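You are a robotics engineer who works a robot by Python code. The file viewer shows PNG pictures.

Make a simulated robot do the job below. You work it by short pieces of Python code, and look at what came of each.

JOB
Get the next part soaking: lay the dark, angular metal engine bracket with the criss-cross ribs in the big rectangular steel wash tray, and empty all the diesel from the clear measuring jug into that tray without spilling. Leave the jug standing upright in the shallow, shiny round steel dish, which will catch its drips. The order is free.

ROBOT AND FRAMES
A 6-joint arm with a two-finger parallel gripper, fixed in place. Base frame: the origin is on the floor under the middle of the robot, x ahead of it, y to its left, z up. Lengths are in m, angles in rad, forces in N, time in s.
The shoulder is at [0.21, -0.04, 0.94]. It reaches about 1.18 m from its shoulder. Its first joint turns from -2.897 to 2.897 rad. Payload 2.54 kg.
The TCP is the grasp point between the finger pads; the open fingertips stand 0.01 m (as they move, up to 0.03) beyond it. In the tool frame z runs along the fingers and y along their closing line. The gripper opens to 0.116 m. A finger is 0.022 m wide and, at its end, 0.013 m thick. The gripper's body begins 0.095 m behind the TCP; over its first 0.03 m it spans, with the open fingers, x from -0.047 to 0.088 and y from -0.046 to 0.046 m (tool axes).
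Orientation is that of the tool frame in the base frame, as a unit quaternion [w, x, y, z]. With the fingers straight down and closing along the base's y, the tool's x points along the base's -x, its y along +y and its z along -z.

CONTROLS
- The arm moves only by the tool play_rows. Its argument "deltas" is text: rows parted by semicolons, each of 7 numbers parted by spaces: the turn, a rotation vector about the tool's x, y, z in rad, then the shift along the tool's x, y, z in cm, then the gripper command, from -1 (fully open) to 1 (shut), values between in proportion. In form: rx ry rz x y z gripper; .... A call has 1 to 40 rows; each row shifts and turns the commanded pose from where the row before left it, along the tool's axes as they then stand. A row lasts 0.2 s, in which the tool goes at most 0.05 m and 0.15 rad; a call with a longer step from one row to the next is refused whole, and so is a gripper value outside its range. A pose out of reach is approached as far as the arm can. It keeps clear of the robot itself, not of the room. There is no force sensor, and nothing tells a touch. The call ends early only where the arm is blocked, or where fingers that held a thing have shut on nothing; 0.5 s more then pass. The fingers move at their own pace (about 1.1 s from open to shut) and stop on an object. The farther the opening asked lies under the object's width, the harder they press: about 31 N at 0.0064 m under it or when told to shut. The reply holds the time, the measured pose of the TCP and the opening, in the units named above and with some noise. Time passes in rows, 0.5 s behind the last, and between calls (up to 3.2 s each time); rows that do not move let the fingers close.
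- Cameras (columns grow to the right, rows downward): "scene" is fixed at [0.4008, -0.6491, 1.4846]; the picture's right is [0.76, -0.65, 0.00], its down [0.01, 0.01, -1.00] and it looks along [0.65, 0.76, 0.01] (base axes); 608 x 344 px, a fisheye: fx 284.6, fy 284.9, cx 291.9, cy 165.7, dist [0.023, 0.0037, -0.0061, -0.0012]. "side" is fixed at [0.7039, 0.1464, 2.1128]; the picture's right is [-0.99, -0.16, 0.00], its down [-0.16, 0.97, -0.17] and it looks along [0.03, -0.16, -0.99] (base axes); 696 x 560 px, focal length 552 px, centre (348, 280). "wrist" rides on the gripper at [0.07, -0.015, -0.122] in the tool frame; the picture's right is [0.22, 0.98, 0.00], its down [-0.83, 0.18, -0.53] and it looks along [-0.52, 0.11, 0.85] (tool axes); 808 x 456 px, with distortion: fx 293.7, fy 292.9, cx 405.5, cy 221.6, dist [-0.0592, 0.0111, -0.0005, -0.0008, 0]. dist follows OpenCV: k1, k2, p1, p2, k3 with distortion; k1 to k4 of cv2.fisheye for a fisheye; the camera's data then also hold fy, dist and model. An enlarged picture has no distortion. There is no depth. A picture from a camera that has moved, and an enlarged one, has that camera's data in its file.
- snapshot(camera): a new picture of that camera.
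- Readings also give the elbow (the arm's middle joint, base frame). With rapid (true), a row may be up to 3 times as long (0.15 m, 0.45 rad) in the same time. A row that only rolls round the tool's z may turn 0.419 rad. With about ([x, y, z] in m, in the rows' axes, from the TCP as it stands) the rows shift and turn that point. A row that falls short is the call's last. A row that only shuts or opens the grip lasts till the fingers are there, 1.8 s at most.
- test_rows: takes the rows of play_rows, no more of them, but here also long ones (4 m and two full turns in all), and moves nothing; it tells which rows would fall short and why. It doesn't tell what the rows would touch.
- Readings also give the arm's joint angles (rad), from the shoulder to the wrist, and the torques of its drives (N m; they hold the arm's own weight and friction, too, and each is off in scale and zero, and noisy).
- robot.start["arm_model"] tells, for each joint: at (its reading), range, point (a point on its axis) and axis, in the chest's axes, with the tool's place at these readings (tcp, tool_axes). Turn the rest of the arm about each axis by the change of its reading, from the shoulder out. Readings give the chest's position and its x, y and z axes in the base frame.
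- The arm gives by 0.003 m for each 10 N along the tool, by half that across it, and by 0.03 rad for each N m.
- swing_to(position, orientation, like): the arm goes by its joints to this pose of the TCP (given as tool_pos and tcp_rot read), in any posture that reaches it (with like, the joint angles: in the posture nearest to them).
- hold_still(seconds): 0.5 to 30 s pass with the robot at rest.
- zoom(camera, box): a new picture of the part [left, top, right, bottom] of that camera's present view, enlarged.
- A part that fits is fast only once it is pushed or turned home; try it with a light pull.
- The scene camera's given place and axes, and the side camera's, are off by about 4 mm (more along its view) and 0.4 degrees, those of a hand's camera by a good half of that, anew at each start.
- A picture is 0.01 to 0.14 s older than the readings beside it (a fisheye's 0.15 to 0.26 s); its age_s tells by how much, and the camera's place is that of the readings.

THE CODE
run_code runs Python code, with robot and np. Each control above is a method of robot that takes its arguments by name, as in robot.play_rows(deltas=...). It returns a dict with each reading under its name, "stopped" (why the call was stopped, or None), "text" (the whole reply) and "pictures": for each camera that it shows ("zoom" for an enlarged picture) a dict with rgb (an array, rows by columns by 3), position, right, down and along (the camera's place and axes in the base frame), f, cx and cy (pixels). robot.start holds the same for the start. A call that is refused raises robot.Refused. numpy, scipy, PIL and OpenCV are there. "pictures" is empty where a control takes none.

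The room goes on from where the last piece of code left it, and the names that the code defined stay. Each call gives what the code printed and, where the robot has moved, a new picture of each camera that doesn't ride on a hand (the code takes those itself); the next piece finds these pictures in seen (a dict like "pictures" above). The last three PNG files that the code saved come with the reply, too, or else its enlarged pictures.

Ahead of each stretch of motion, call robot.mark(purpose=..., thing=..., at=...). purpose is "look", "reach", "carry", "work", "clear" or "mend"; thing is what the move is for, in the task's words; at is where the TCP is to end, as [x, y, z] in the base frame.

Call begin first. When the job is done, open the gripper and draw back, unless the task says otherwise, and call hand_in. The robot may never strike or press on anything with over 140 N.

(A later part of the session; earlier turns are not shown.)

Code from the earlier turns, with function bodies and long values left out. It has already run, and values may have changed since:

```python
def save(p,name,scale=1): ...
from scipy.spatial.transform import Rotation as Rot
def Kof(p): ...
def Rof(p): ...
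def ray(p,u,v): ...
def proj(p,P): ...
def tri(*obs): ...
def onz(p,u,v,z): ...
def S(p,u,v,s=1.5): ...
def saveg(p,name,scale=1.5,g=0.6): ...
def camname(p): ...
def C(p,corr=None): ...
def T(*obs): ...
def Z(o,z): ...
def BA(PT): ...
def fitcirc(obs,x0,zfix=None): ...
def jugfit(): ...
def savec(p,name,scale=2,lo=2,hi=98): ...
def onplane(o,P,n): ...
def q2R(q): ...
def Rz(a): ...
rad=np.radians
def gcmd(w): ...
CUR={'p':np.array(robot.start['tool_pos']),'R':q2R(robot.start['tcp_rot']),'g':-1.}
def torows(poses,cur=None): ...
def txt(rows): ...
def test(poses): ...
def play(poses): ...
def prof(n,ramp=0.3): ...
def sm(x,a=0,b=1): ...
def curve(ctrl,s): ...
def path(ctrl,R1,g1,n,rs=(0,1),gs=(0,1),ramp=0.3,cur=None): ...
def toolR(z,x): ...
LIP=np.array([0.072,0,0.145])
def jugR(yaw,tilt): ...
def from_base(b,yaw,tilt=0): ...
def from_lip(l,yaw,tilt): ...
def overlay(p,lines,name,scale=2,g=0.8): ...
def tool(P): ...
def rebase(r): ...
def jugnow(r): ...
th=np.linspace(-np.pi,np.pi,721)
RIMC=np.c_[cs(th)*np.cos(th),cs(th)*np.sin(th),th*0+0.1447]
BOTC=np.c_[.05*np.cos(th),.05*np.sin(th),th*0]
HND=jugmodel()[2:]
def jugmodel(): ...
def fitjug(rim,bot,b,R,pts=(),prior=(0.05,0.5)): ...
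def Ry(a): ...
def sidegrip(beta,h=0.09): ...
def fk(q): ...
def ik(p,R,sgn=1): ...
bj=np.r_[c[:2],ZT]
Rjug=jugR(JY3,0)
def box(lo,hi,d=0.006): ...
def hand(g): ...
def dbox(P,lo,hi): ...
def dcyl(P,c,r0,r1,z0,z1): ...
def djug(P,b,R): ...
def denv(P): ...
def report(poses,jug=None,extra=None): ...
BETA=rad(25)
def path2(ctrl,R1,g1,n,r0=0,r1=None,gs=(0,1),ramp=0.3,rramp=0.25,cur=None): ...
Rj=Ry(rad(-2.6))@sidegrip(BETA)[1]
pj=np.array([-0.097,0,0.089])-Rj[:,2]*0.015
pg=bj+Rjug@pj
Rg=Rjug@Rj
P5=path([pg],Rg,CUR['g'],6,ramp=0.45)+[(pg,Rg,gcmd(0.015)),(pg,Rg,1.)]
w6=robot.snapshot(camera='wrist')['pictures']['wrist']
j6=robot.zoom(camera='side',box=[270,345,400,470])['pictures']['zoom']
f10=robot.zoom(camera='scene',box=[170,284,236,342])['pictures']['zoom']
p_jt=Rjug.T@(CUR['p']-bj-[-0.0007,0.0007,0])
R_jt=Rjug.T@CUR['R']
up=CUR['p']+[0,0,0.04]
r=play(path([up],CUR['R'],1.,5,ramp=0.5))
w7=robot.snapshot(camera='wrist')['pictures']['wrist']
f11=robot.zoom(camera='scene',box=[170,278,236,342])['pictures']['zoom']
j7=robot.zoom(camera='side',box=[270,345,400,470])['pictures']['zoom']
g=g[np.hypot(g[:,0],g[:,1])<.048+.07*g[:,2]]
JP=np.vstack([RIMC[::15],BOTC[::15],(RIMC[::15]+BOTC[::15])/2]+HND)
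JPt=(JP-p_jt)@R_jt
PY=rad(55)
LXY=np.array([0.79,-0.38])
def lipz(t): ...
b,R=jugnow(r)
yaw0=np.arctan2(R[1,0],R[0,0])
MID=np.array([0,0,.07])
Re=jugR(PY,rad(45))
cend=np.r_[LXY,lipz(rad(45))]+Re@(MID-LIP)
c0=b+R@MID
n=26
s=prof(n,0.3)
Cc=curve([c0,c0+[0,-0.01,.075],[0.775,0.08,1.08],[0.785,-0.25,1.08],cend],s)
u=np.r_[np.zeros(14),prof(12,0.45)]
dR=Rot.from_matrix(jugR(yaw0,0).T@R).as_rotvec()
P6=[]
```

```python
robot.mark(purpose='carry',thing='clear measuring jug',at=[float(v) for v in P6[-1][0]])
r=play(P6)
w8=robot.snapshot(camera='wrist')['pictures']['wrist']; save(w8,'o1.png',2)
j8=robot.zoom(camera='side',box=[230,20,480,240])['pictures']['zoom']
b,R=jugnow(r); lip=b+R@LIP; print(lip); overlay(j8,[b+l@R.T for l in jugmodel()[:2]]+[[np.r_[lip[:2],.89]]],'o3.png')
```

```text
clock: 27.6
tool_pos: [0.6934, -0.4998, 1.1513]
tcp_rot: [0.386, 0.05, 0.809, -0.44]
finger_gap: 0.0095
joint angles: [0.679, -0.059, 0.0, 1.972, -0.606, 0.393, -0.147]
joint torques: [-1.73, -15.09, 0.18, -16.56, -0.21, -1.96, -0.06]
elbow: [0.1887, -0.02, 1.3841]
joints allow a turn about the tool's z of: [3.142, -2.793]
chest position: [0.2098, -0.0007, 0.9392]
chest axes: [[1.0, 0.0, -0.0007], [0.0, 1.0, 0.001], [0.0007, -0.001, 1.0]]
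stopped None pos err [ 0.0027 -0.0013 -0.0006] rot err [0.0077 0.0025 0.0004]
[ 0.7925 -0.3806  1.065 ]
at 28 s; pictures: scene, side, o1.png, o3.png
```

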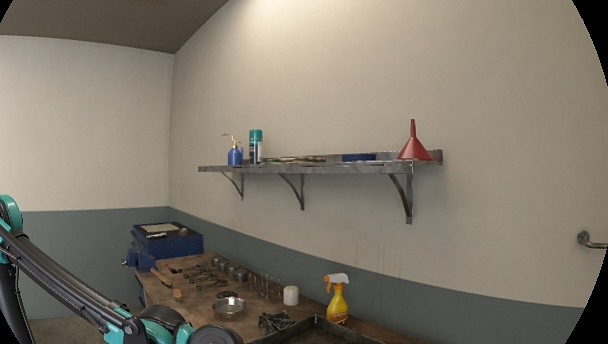

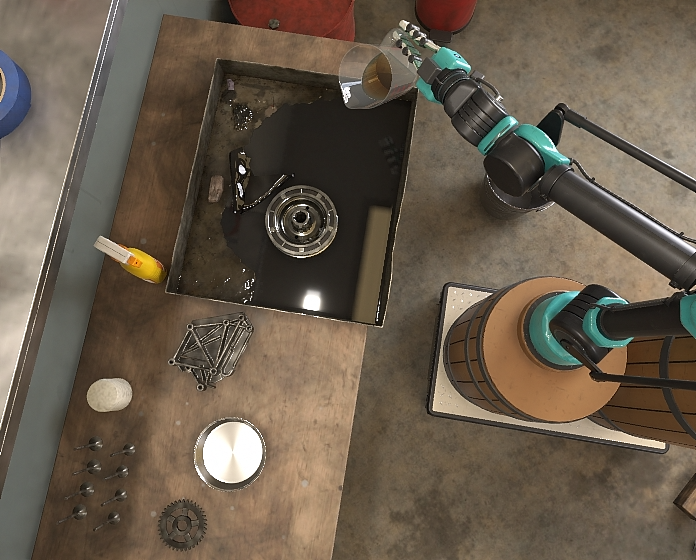

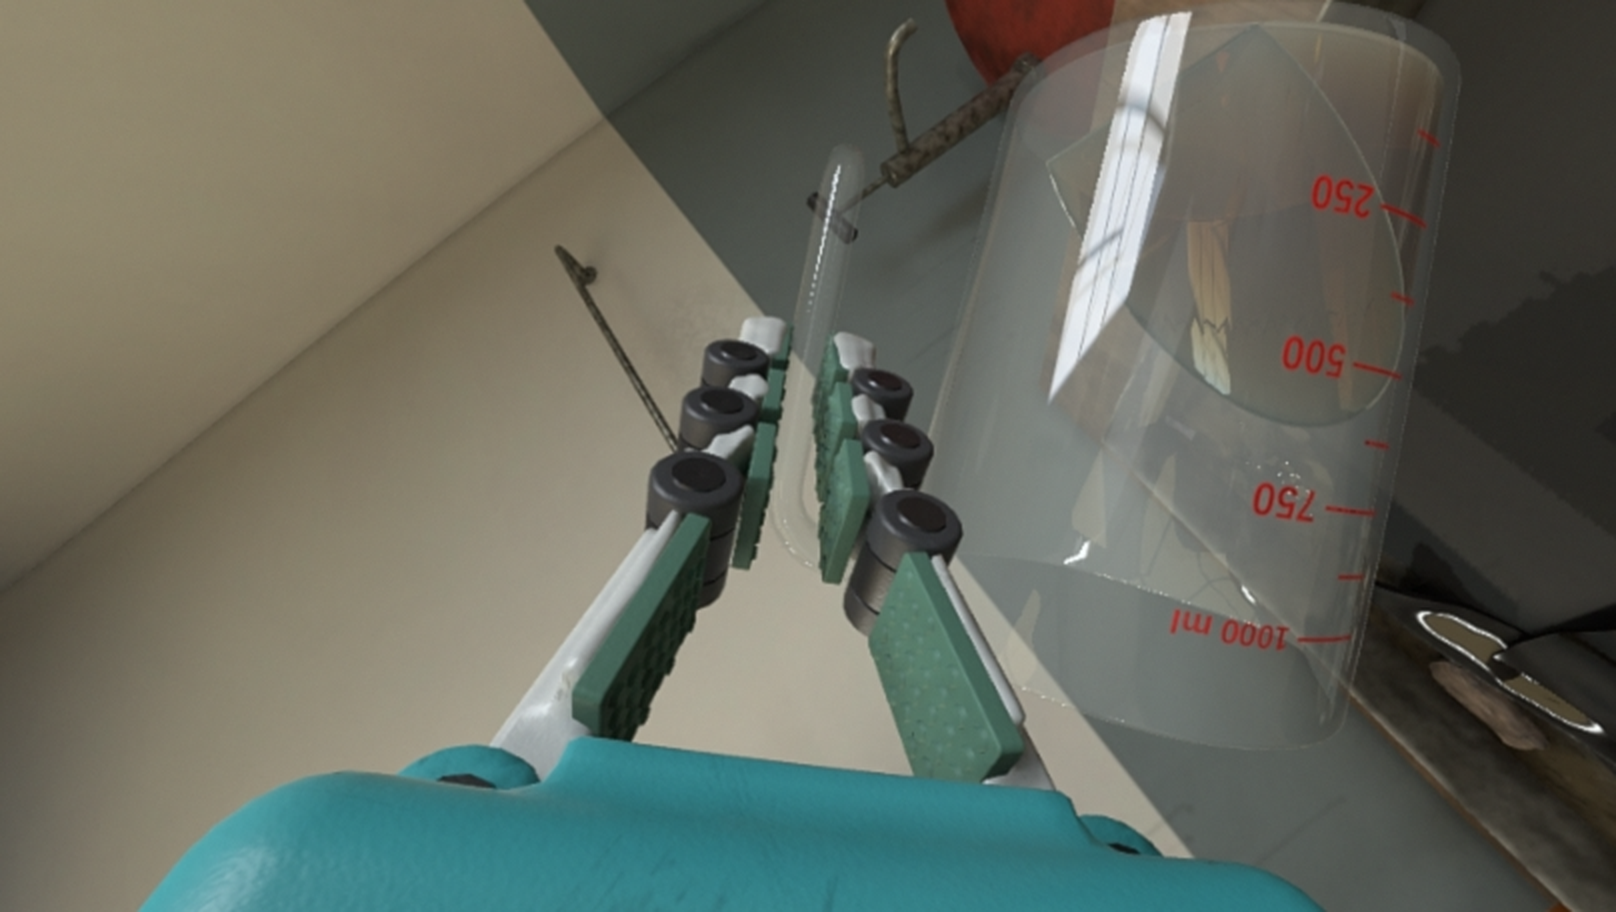

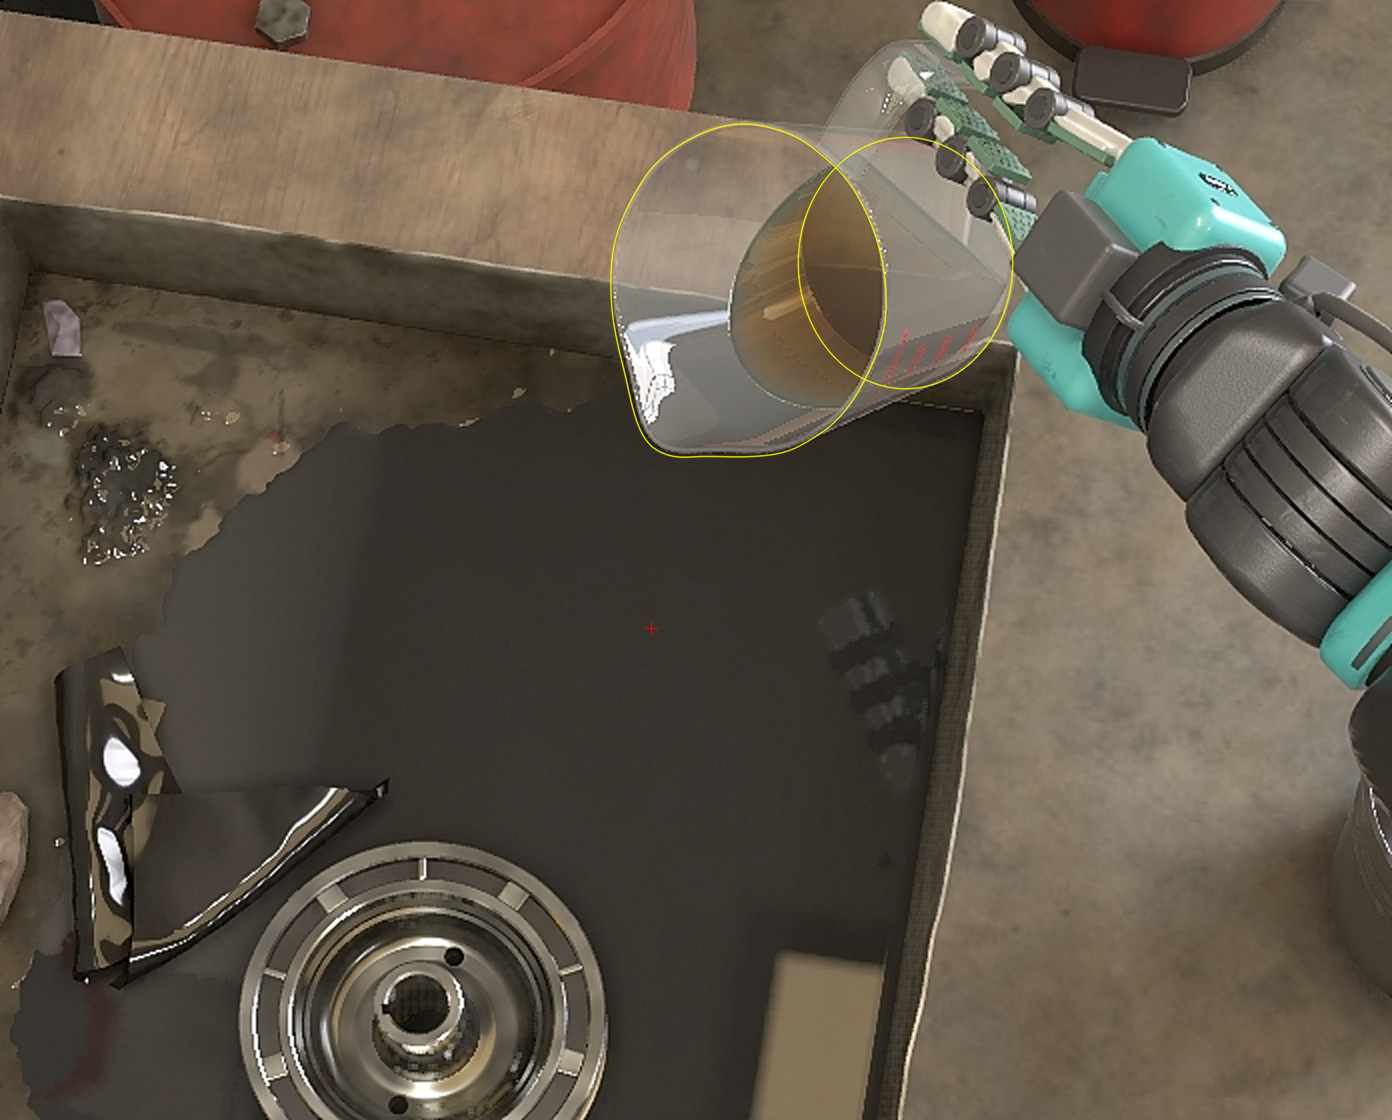

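```python
from scipy.interpolate import PchipInterpolator as PI
tt=PI([-1,0,6,27,36,37],[45,45,61,90,112,112])(np.arange(1,37))
lz=PI([0,20,45,70,90,115],[1.135,1.11,1.065,1.005,0.975,0.965])
P7=[(*from_lip(np.r_[LXY,lz(t)],PY,rad(t)),1.) for t in tt]; P7+=[P7[-1]]*4
test(P7); cl=[min(denv(P+np.vstack([hand(1.),JPt])@Q.T).values()) for P,Q,g in P7]; print(np.round(cl,3)); print(ik(*P7[-1][:2]))
if min(cl)>0.02:
    robot.mark(purpose='work',thing='diesel from the clear measuring jug into the wash tray',at=[float(v) for v in P7[-1][0]])
    r=play(P7)
    w9=robot.snapshot(camera='wrist')['pictures']['wrist']; save(w9,'o1.png',2)
    j9=robot.zoom(camera='side',box=[230,20,480,240])['pictures']['zoom']; saveg(j9,'o2.png',2,0.8)
    f12=robot.zoom(camera='wrist',box=[440,0,808,456])['pictures']['zoom']; saveg(f12,'o3.png',2,0.8)
```

```text
40 rows, max step cm 1.01 rad 0.063 every row is in reach
[0.039 0.038 0.036 0.034 0.033 0.032 0.031 0.031 0.031 0.032 0.032 0.033
 0.034 0.035 0.035 0.036 0.037 0.038 0.039 0.04  0.041 0.042 0.044 0.045
 0.048 0.05  0.053 0.058 0.063 0.069 0.076 0.082 0.087 0.088 0.086 0.085
 0.085 0.085 0.085 0.085]
[ 0.2365  0.1745  2.322  -1.7702  0.7934 -0.1722]
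clock: 35.7
tool_pos: [0.7936, -0.3567, 1.1395]
tcp_rot: [-0.09, 0.276, -0.597, 0.748]
finger_gap: 0.0095
joint angles: [0.236, 0.182, 0.0, 2.325, -1.761, 0.794, -0.176]
joint torques: [-1.27, -19.04, 0.15, -13.06, -1.73, 0.29, -0.07]
elbow: [0.2861, -0.0628, 1.38]
joints allow a turn about the tool's z of: [3.142, -2.793]
chest position: [0.2099, -0.0004, 0.9392]
chest axes: [[1.0, 0.0, -0.0008], [0.0, 1.0, 0.0006], [0.0008, -0.0006, 1.0]]
stopped None pos err [ 0.0032 -0.0006 -0.0015] rot err [0.0052 0.0035 0.0018]
at 36 s; pictures: scene, side, o1.png, o2.png, o3.png
```

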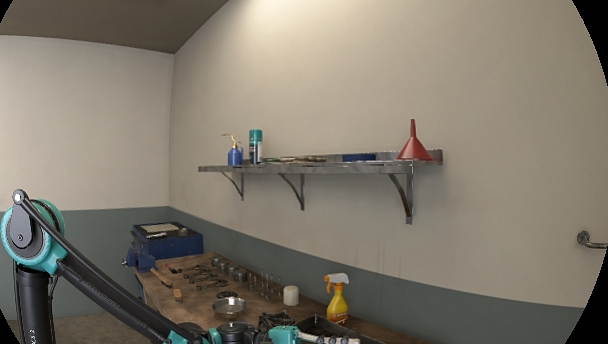

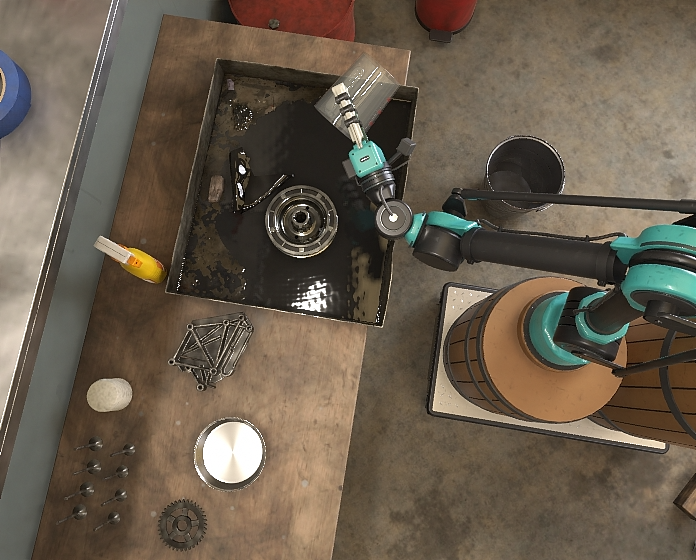

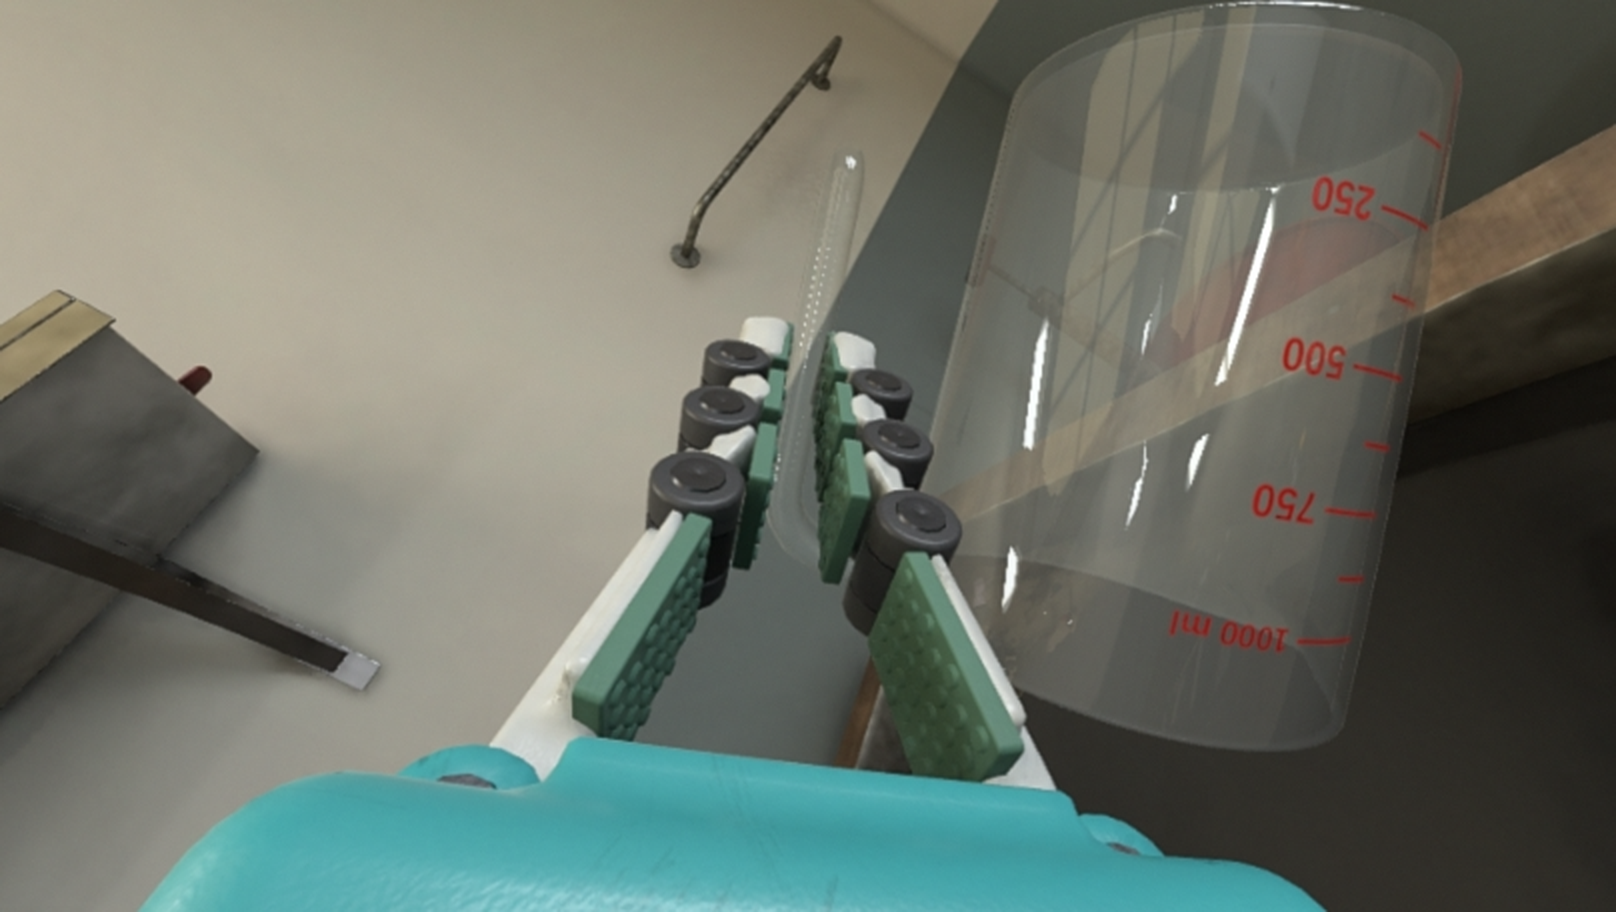

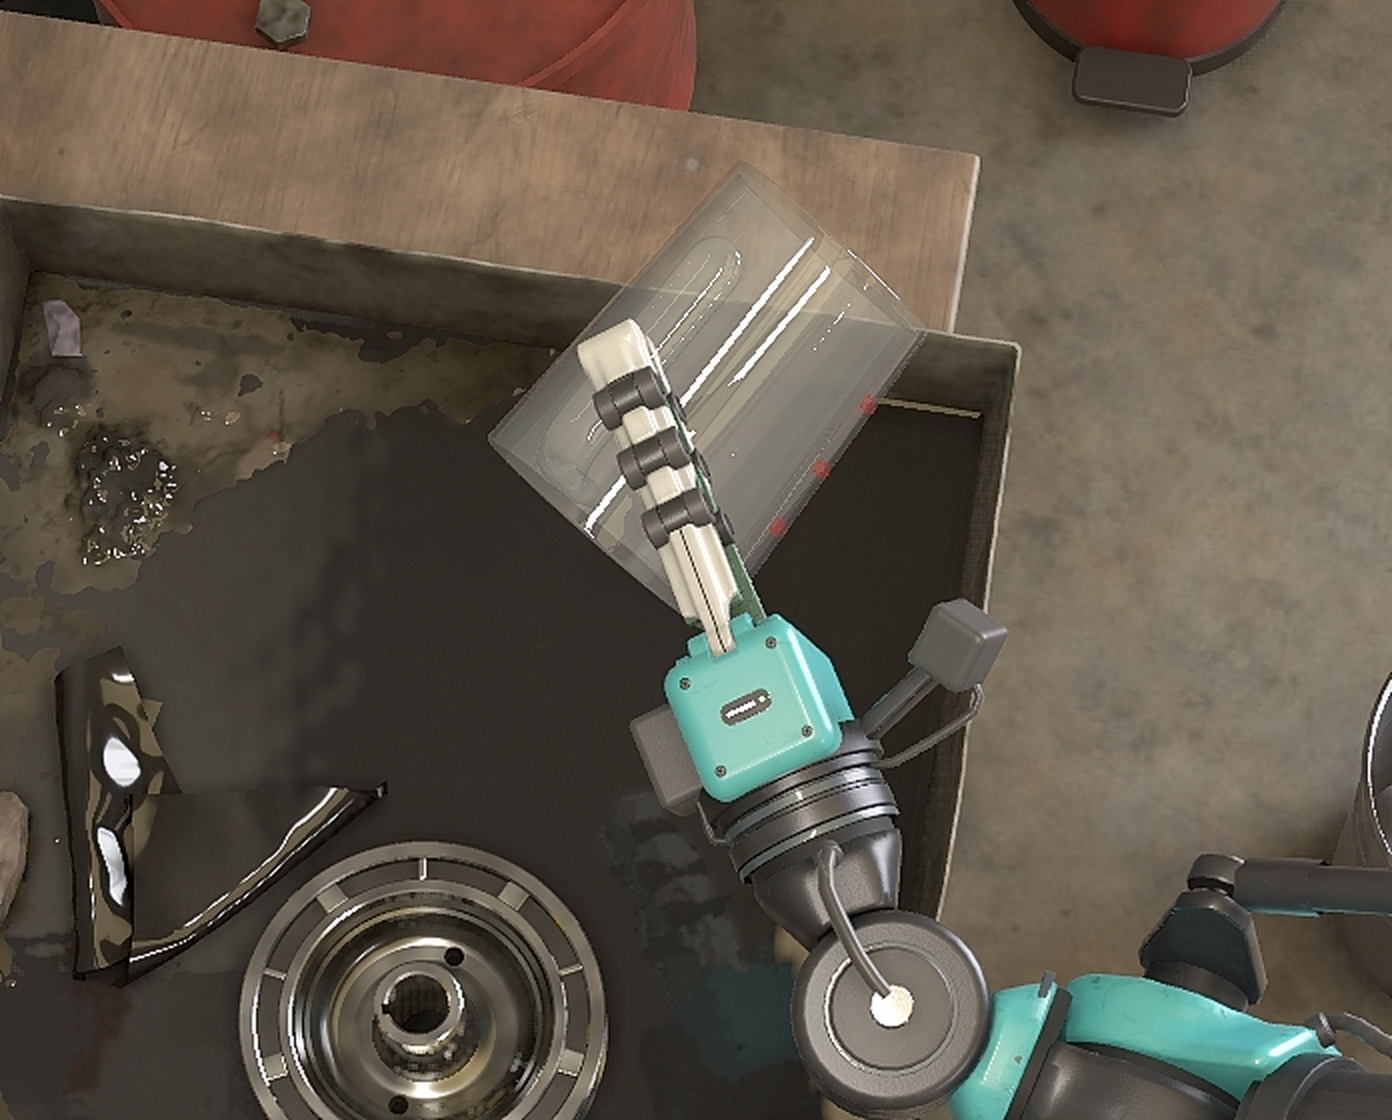

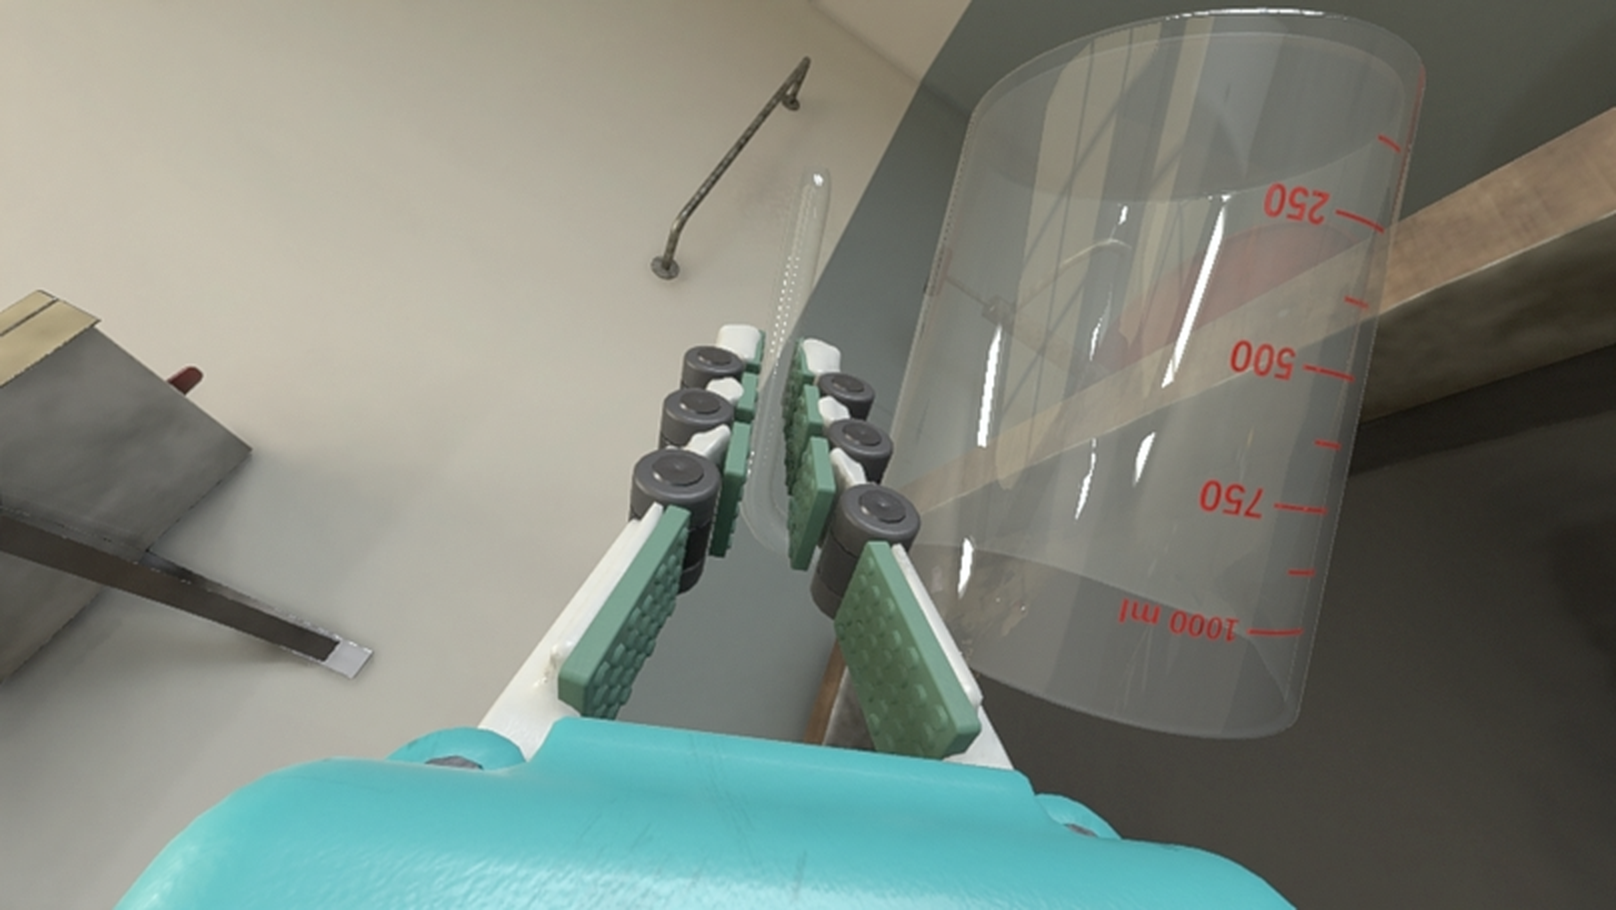

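```python
r=robot.hold_still(seconds=2.0); rebase(r)
DC=np.array([0.9193,0.3468]); DY=rad(78)
b,R=jugnow(r); c0=b+R@MID; dR=Rot.from_matrix(jugR(PY,rad(112)).T@R).as_rotvec()
n=32; s=prof(n,0.36); cend=np.r_[DC,0.937+.07]
Cc=curve([c0,c0+[0.005,0.05,.035],[0.80,-0.05,1.085],[0.90,0.29,1.085],np.r_[DC,1.06],cend],s)
u=np.r_[prof(18,0.25),np.ones(n-18)]
P8=[]
for i in range(n):
    Q=jugR(PY+(DY-PY)*s[i],rad(112)*(1-u[i]))@Rot.from_rotvec(dR*(1-s[i])).as_matrix(); P8.append((Cc[i]+Q@(p_jt-MID),Q@R_jt,1.))
test(P8); report(P8[::2]+P8[-1:],None,JPt)
print([ (np.round(P+Q@R_jt.T@(LIP-p_jt),2).tolist(),int(112*(1-u[i]))) for i,(P,Q,g) in enumerate(P8[:19])])
```

```text
32 rows, max step cm 3.99 rad 0.146 every row is in reach
[ 0.7933 -0.357   1.14  ] q [ 0.24  0.18  2.32 -1.76  0.79 -0.18] {'table': 0.086, 'tray': 0.087, 'pulley': 0.104, 'dish': 0.442} 
[ 0.7878 -0.3601  1.1502] q [ 0.24  0.13  2.25 -1.69  0.79 -0.11] {'table': 0.095, 'tray': 0.091, 'pulley': 0.113, 'dish': 0.446} 
[ 0.7748 -0.361   1.1693] q [ 0.25  0.03  2.12 -1.53  0.77  0.02] {'table': 0.122, 'tray': 0.092, 'pulley': 0.09, 'dish': 0.463} 
[ 0.7622 -0.344   1.182 ] q [ 0.24 -0.07  2.   -1.36  0.75  0.16] {'table': 0.133, 'tray': 0.096, 'pulley': 0.084, 'dish': 0.489} 
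[ 0.7534 -0.3068  1.183 ] q [ 0.2  -0.16  1.92 -1.19  0.73  0.3 ] {'table': 0.127, 'tray': 0.101, 'pulley': 0.087, 'dish': 0.498} 
[ 0.7501 -0.2548  1.172 ] q [ 0.14 -0.22  1.87 -1.03  0.71  0.45] {'table': 0.124, 'tray': 0.107, 'pulley': 0.051, 'dish': 0.437} 
[ 0.7529 -0.1958  1.1514] q [ 0.07 -0.26  1.88 -0.9   0.68  0.62] {'table': 0.126, 'tray': 0.114, 'pulley': 0.052, 'dish': 0.386} 
[ 0.7626 -0.131   1.1265] q [-0.03 -0.26  1.93 -0.8   0.64  0.82] {'table': 0.132, 'tray': 0.074, 'pulley': 0.066, 'dish': 0.309} 
[ 0.7801 -0.0579  1.1137] q [-0.17 -0.21  1.98 -0.85  0.68  1.01] {'table': 0.137, 'tray': 0.072, 'pulley': 0.092, 'dish': 0.227} 
[0.802  0.0183 1.112 ] q [-0.33 -0.13  2.   -0.93  0.77  1.13] {'table': 0.136, 'tray': 0.072, 'pulley': 0.138, 'dish': 0.157} 
[0.8264 0.0942 1.11  ] q [-0.46 -0.02  2.02 -0.98  0.84  1.2 ] {'table': 0.134, 'tray': 0.111, 'pulley': 0.199, 'dish': 0.103} 
[0.8515 0.1659 1.1053] q [-0.55  0.1   2.02 -1.    0.89  1.24] {'table': 0.129, 'tray': 0.155, 'pulley': 0.264, 'dish': 0.088} 
[0.8725 0.2234 1.0924] q [-0.61  0.21  2.04 -1.02  0.92  1.26] {'table': 0.116, 'tray': 0.199, 'pulley': 0.315, 'dish': 0.075} 
[0.8832 0.25   1.0625] q [-0.64  0.28  2.1  -1.02  0.92  1.26] {'table': 0.086, 'tray': 0.215, 'pulley': 0.33, 'dish': 0.045} 
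[0.8854 0.2533 1.041 ] q [-0.63  0.31  2.15 -1.01  0.91  1.25] {'table': 0.065, 'tray': 0.209, 'pulley': 0.328, 'dish': 0.024} 
[0.8857 0.2533 1.0348] q [-0.63  0.32  2.17 -1.01  0.91  1.25] {'table': 0.059, 'tray': 0.207, 'pulley': 0.327, 'dish': 0.017} 
[0.8857 0.2533 1.0345] q [-0.63  0.32  2.17 -1.01  0.91  1.25] {'table': 0.058, 'tray': 0.207, 'pulley': 0.327, 'dish': 0.017} 
[([0.79, -0.38, 0.96], 111), ([0.8, -0.37, 0.97], 109), ([0.8, -0.36, 0.97], 104), ([0.81, -0.35, 0.98], 97), ([0.81, -0.33, 1.0], 89), ([0.82, -0.3, 1.02], 80), ([0.83, -0.27, 1.03], 72), ([0.83, -0.24, 1.05], 64), ([0.83, -0.2, 1.07], 56), ([0.84, -0.16, 1.09], 47), ([0.84, -0.12, 1.1], 39), ([0.84, -0.08, 1.12], 31), ([0.84, -0.04, 1.13], 22), ([0.85, -0.01, 1.14], 14), ([0.85, 0.02, 1.15], 7), ([0.85, 0.06, 1.16], 2), ([0.86, 0.09, 1.16], 0), ([0.86, 0.13, 1.16], 0), ([0.87, 0.17, 1.16], 0)]
at 38 s; pictures: scene, side
```

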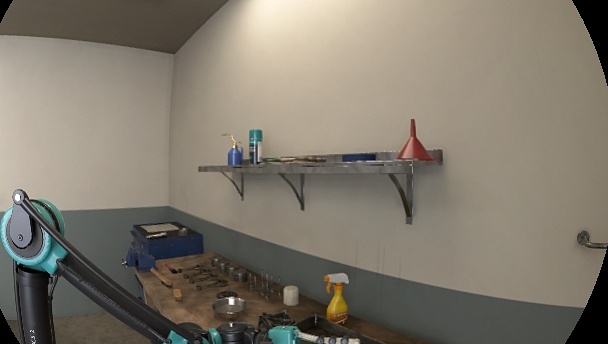

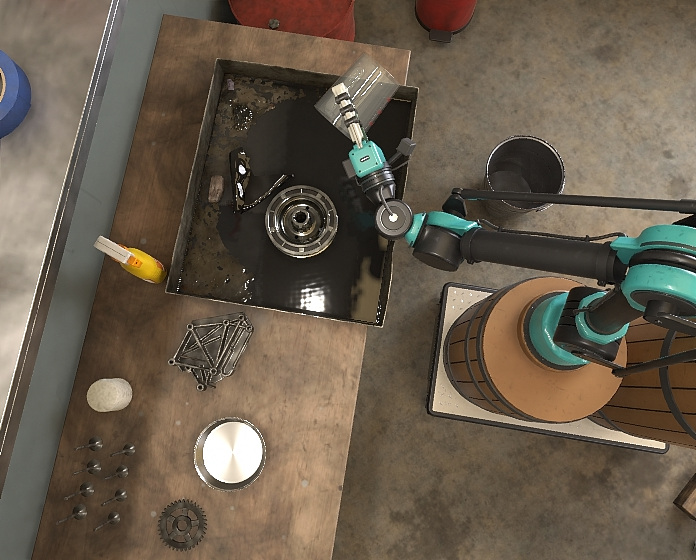

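```python
robot.mark(purpose='carry',thing='clear measuring jug',at=[float(v) for v in from_base(np.r_[DC,0.891],DY)[0]])
r=play(P8)
w10=robot.snapshot(camera='wrist')['pictures']['wrist']; save(w10,'o1.png',2)
f13=robot.zoom(camera='scene',box=[200,262,262,325])['pictures']['zoom']
j10=robot.zoom(camera='side',box=[165,395,295,510])['pictures']['zoom']
b,R=jugnow(r); print(b,R[:,2]); DM=[np.c_[DC[0]+.0628*np.cos(th),DC[1]+.0628*np.sin(th),th*0+.891]]
overlay(f13,[b+l@R.T for l in jugmodel()[:2]]+DM,'o2.png'); overlay(j10,[b+l@R.T for l in jugmodel()[:2]]+DM,'o3.png')
```

```text
clock: 45.1
tool_pos: [0.8868, 0.2519, 1.0322]
tcp_rot: [0.538, 0.099, 0.836, -0.044]
finger_gap: 0.0095
joint angles: [-0.634, 0.326, 0.0, 2.178, -1.014, 0.911, 1.244]
joint torques: [-1.26, -24.32, 0.42, -14.65, -1.49, -0.83, 0.09]
elbow: [0.3229, 0.0417, 1.3617]
joints allow a turn about the tool's z of: [1.745, -4.189]
chest position: [0.2105, 0.0003, 0.9388]
chest axes: [[1.0, 0.0, -0.0009], [0.0, 1.0, -0.0006], [0.0009, 0.0006, 1.0]]
stopped None pos err [ 0.0011 -0.0014 -0.0023] rot err [-0.0084  0.0009 -0.0044]
[0.9207 0.3444 0.9338] [0.0009 0.0084 1.    ]
at 45 s; pictures: scene, side, o1.png, o2.png, o3.png
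```

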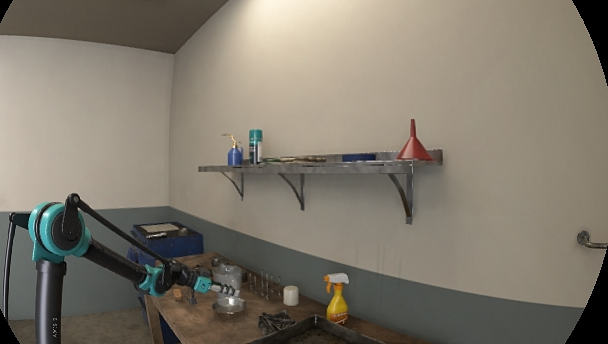

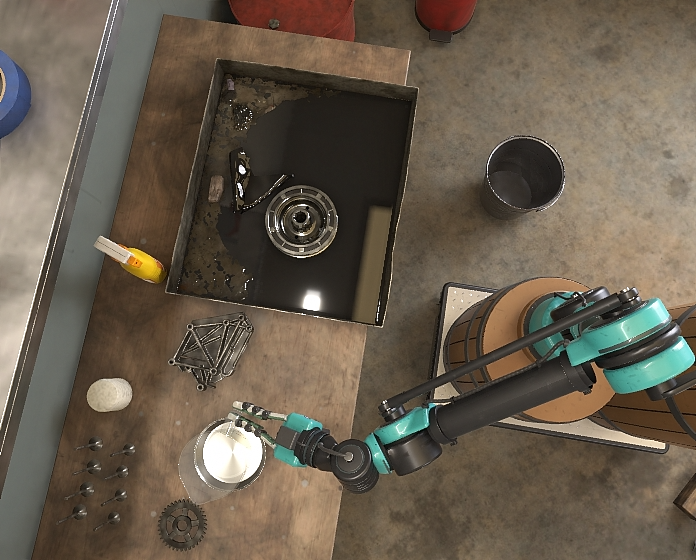

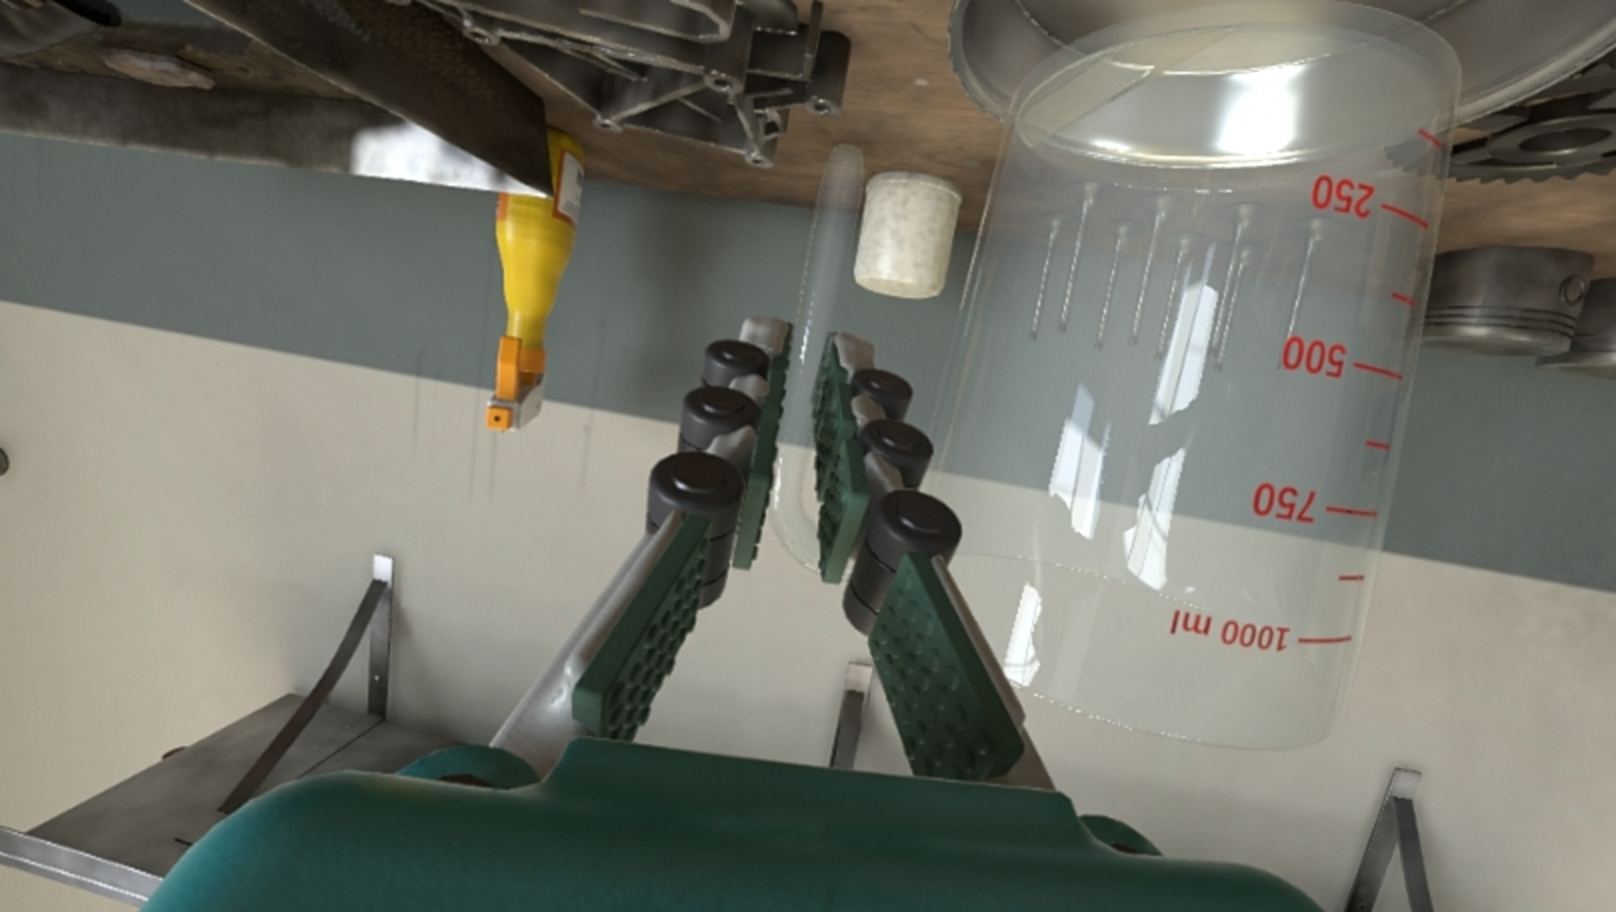

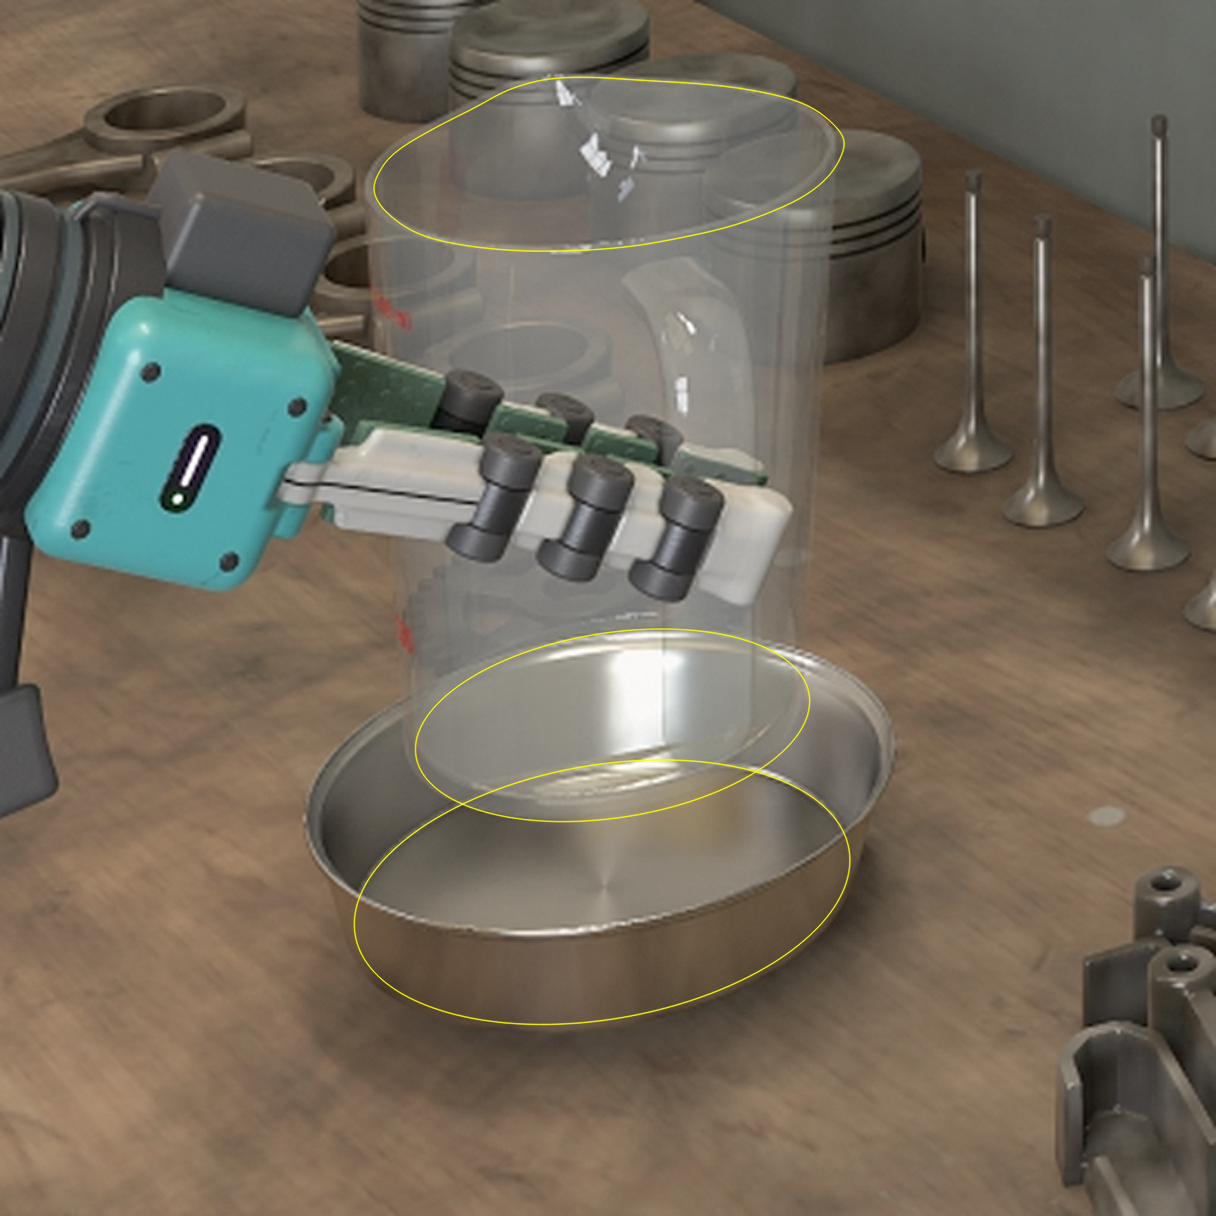

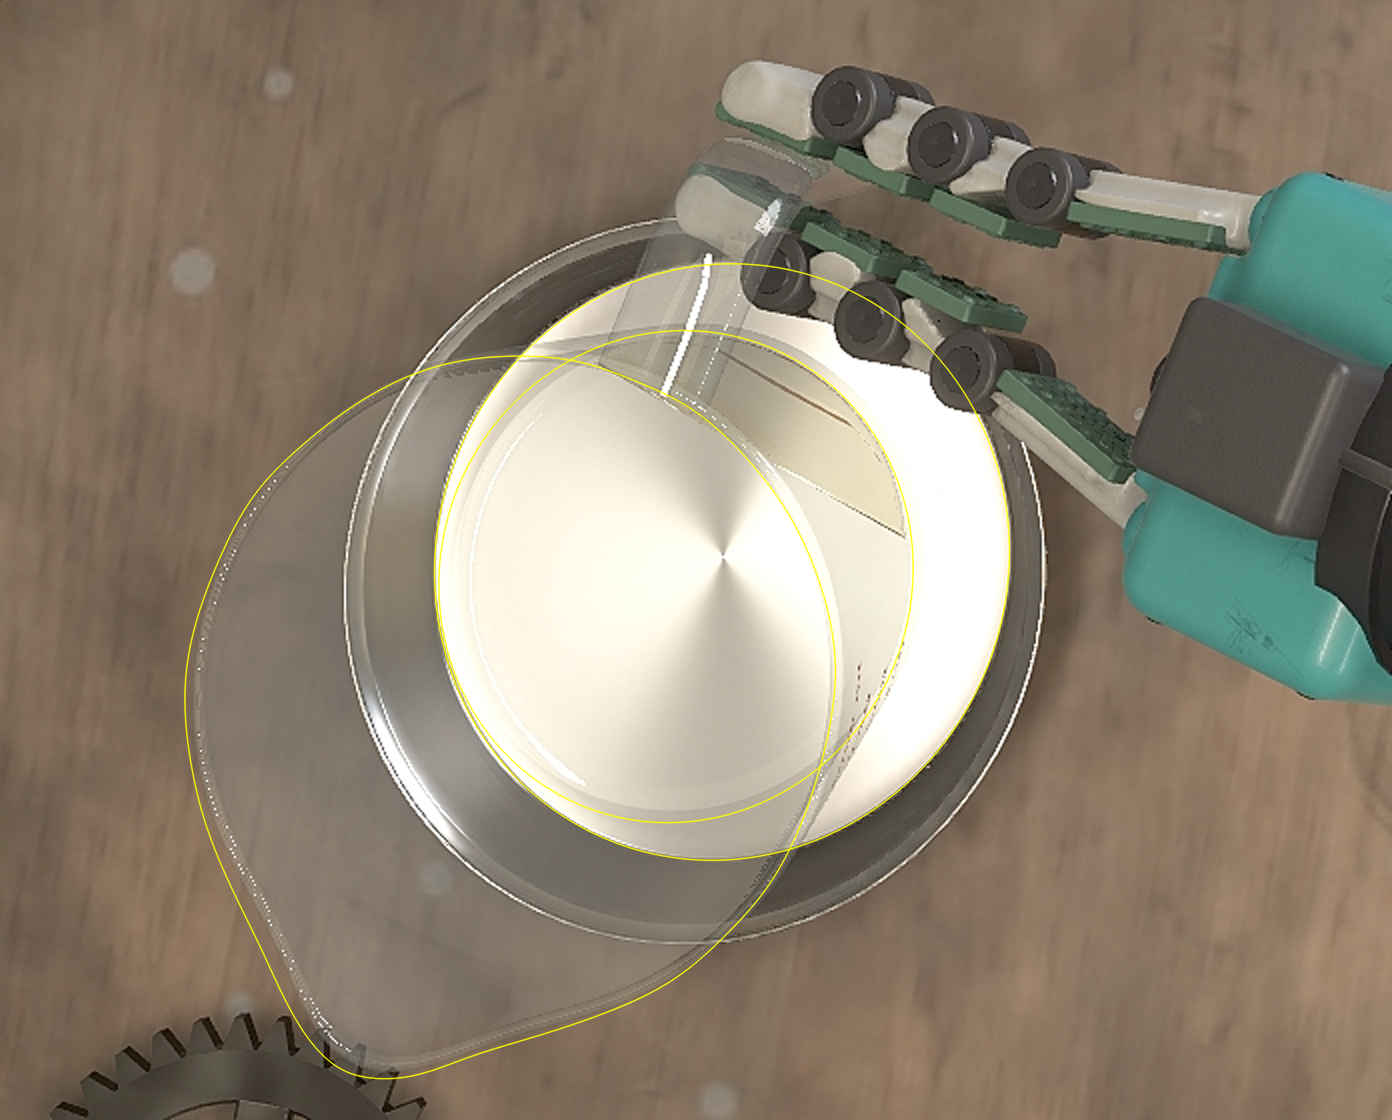

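```python
a1=robot.zoom(camera='wrist',box=[490,0,700,105])['pictures']['zoom']; save(a1,'o1.png',2)
a2=robot.zoom(camera='side',box=[200,420,260,480])['pictures']['zoom']; savec(a2,'o2.png',2,25,99.9)
a3=robot.zoom(camera='scene',box=[212,292,248,312])['pictures']['zoom']; save(a3,'o3.png',2)
```

```text
at 45 s; pictures: o1.png, o2.png, o3.png
```

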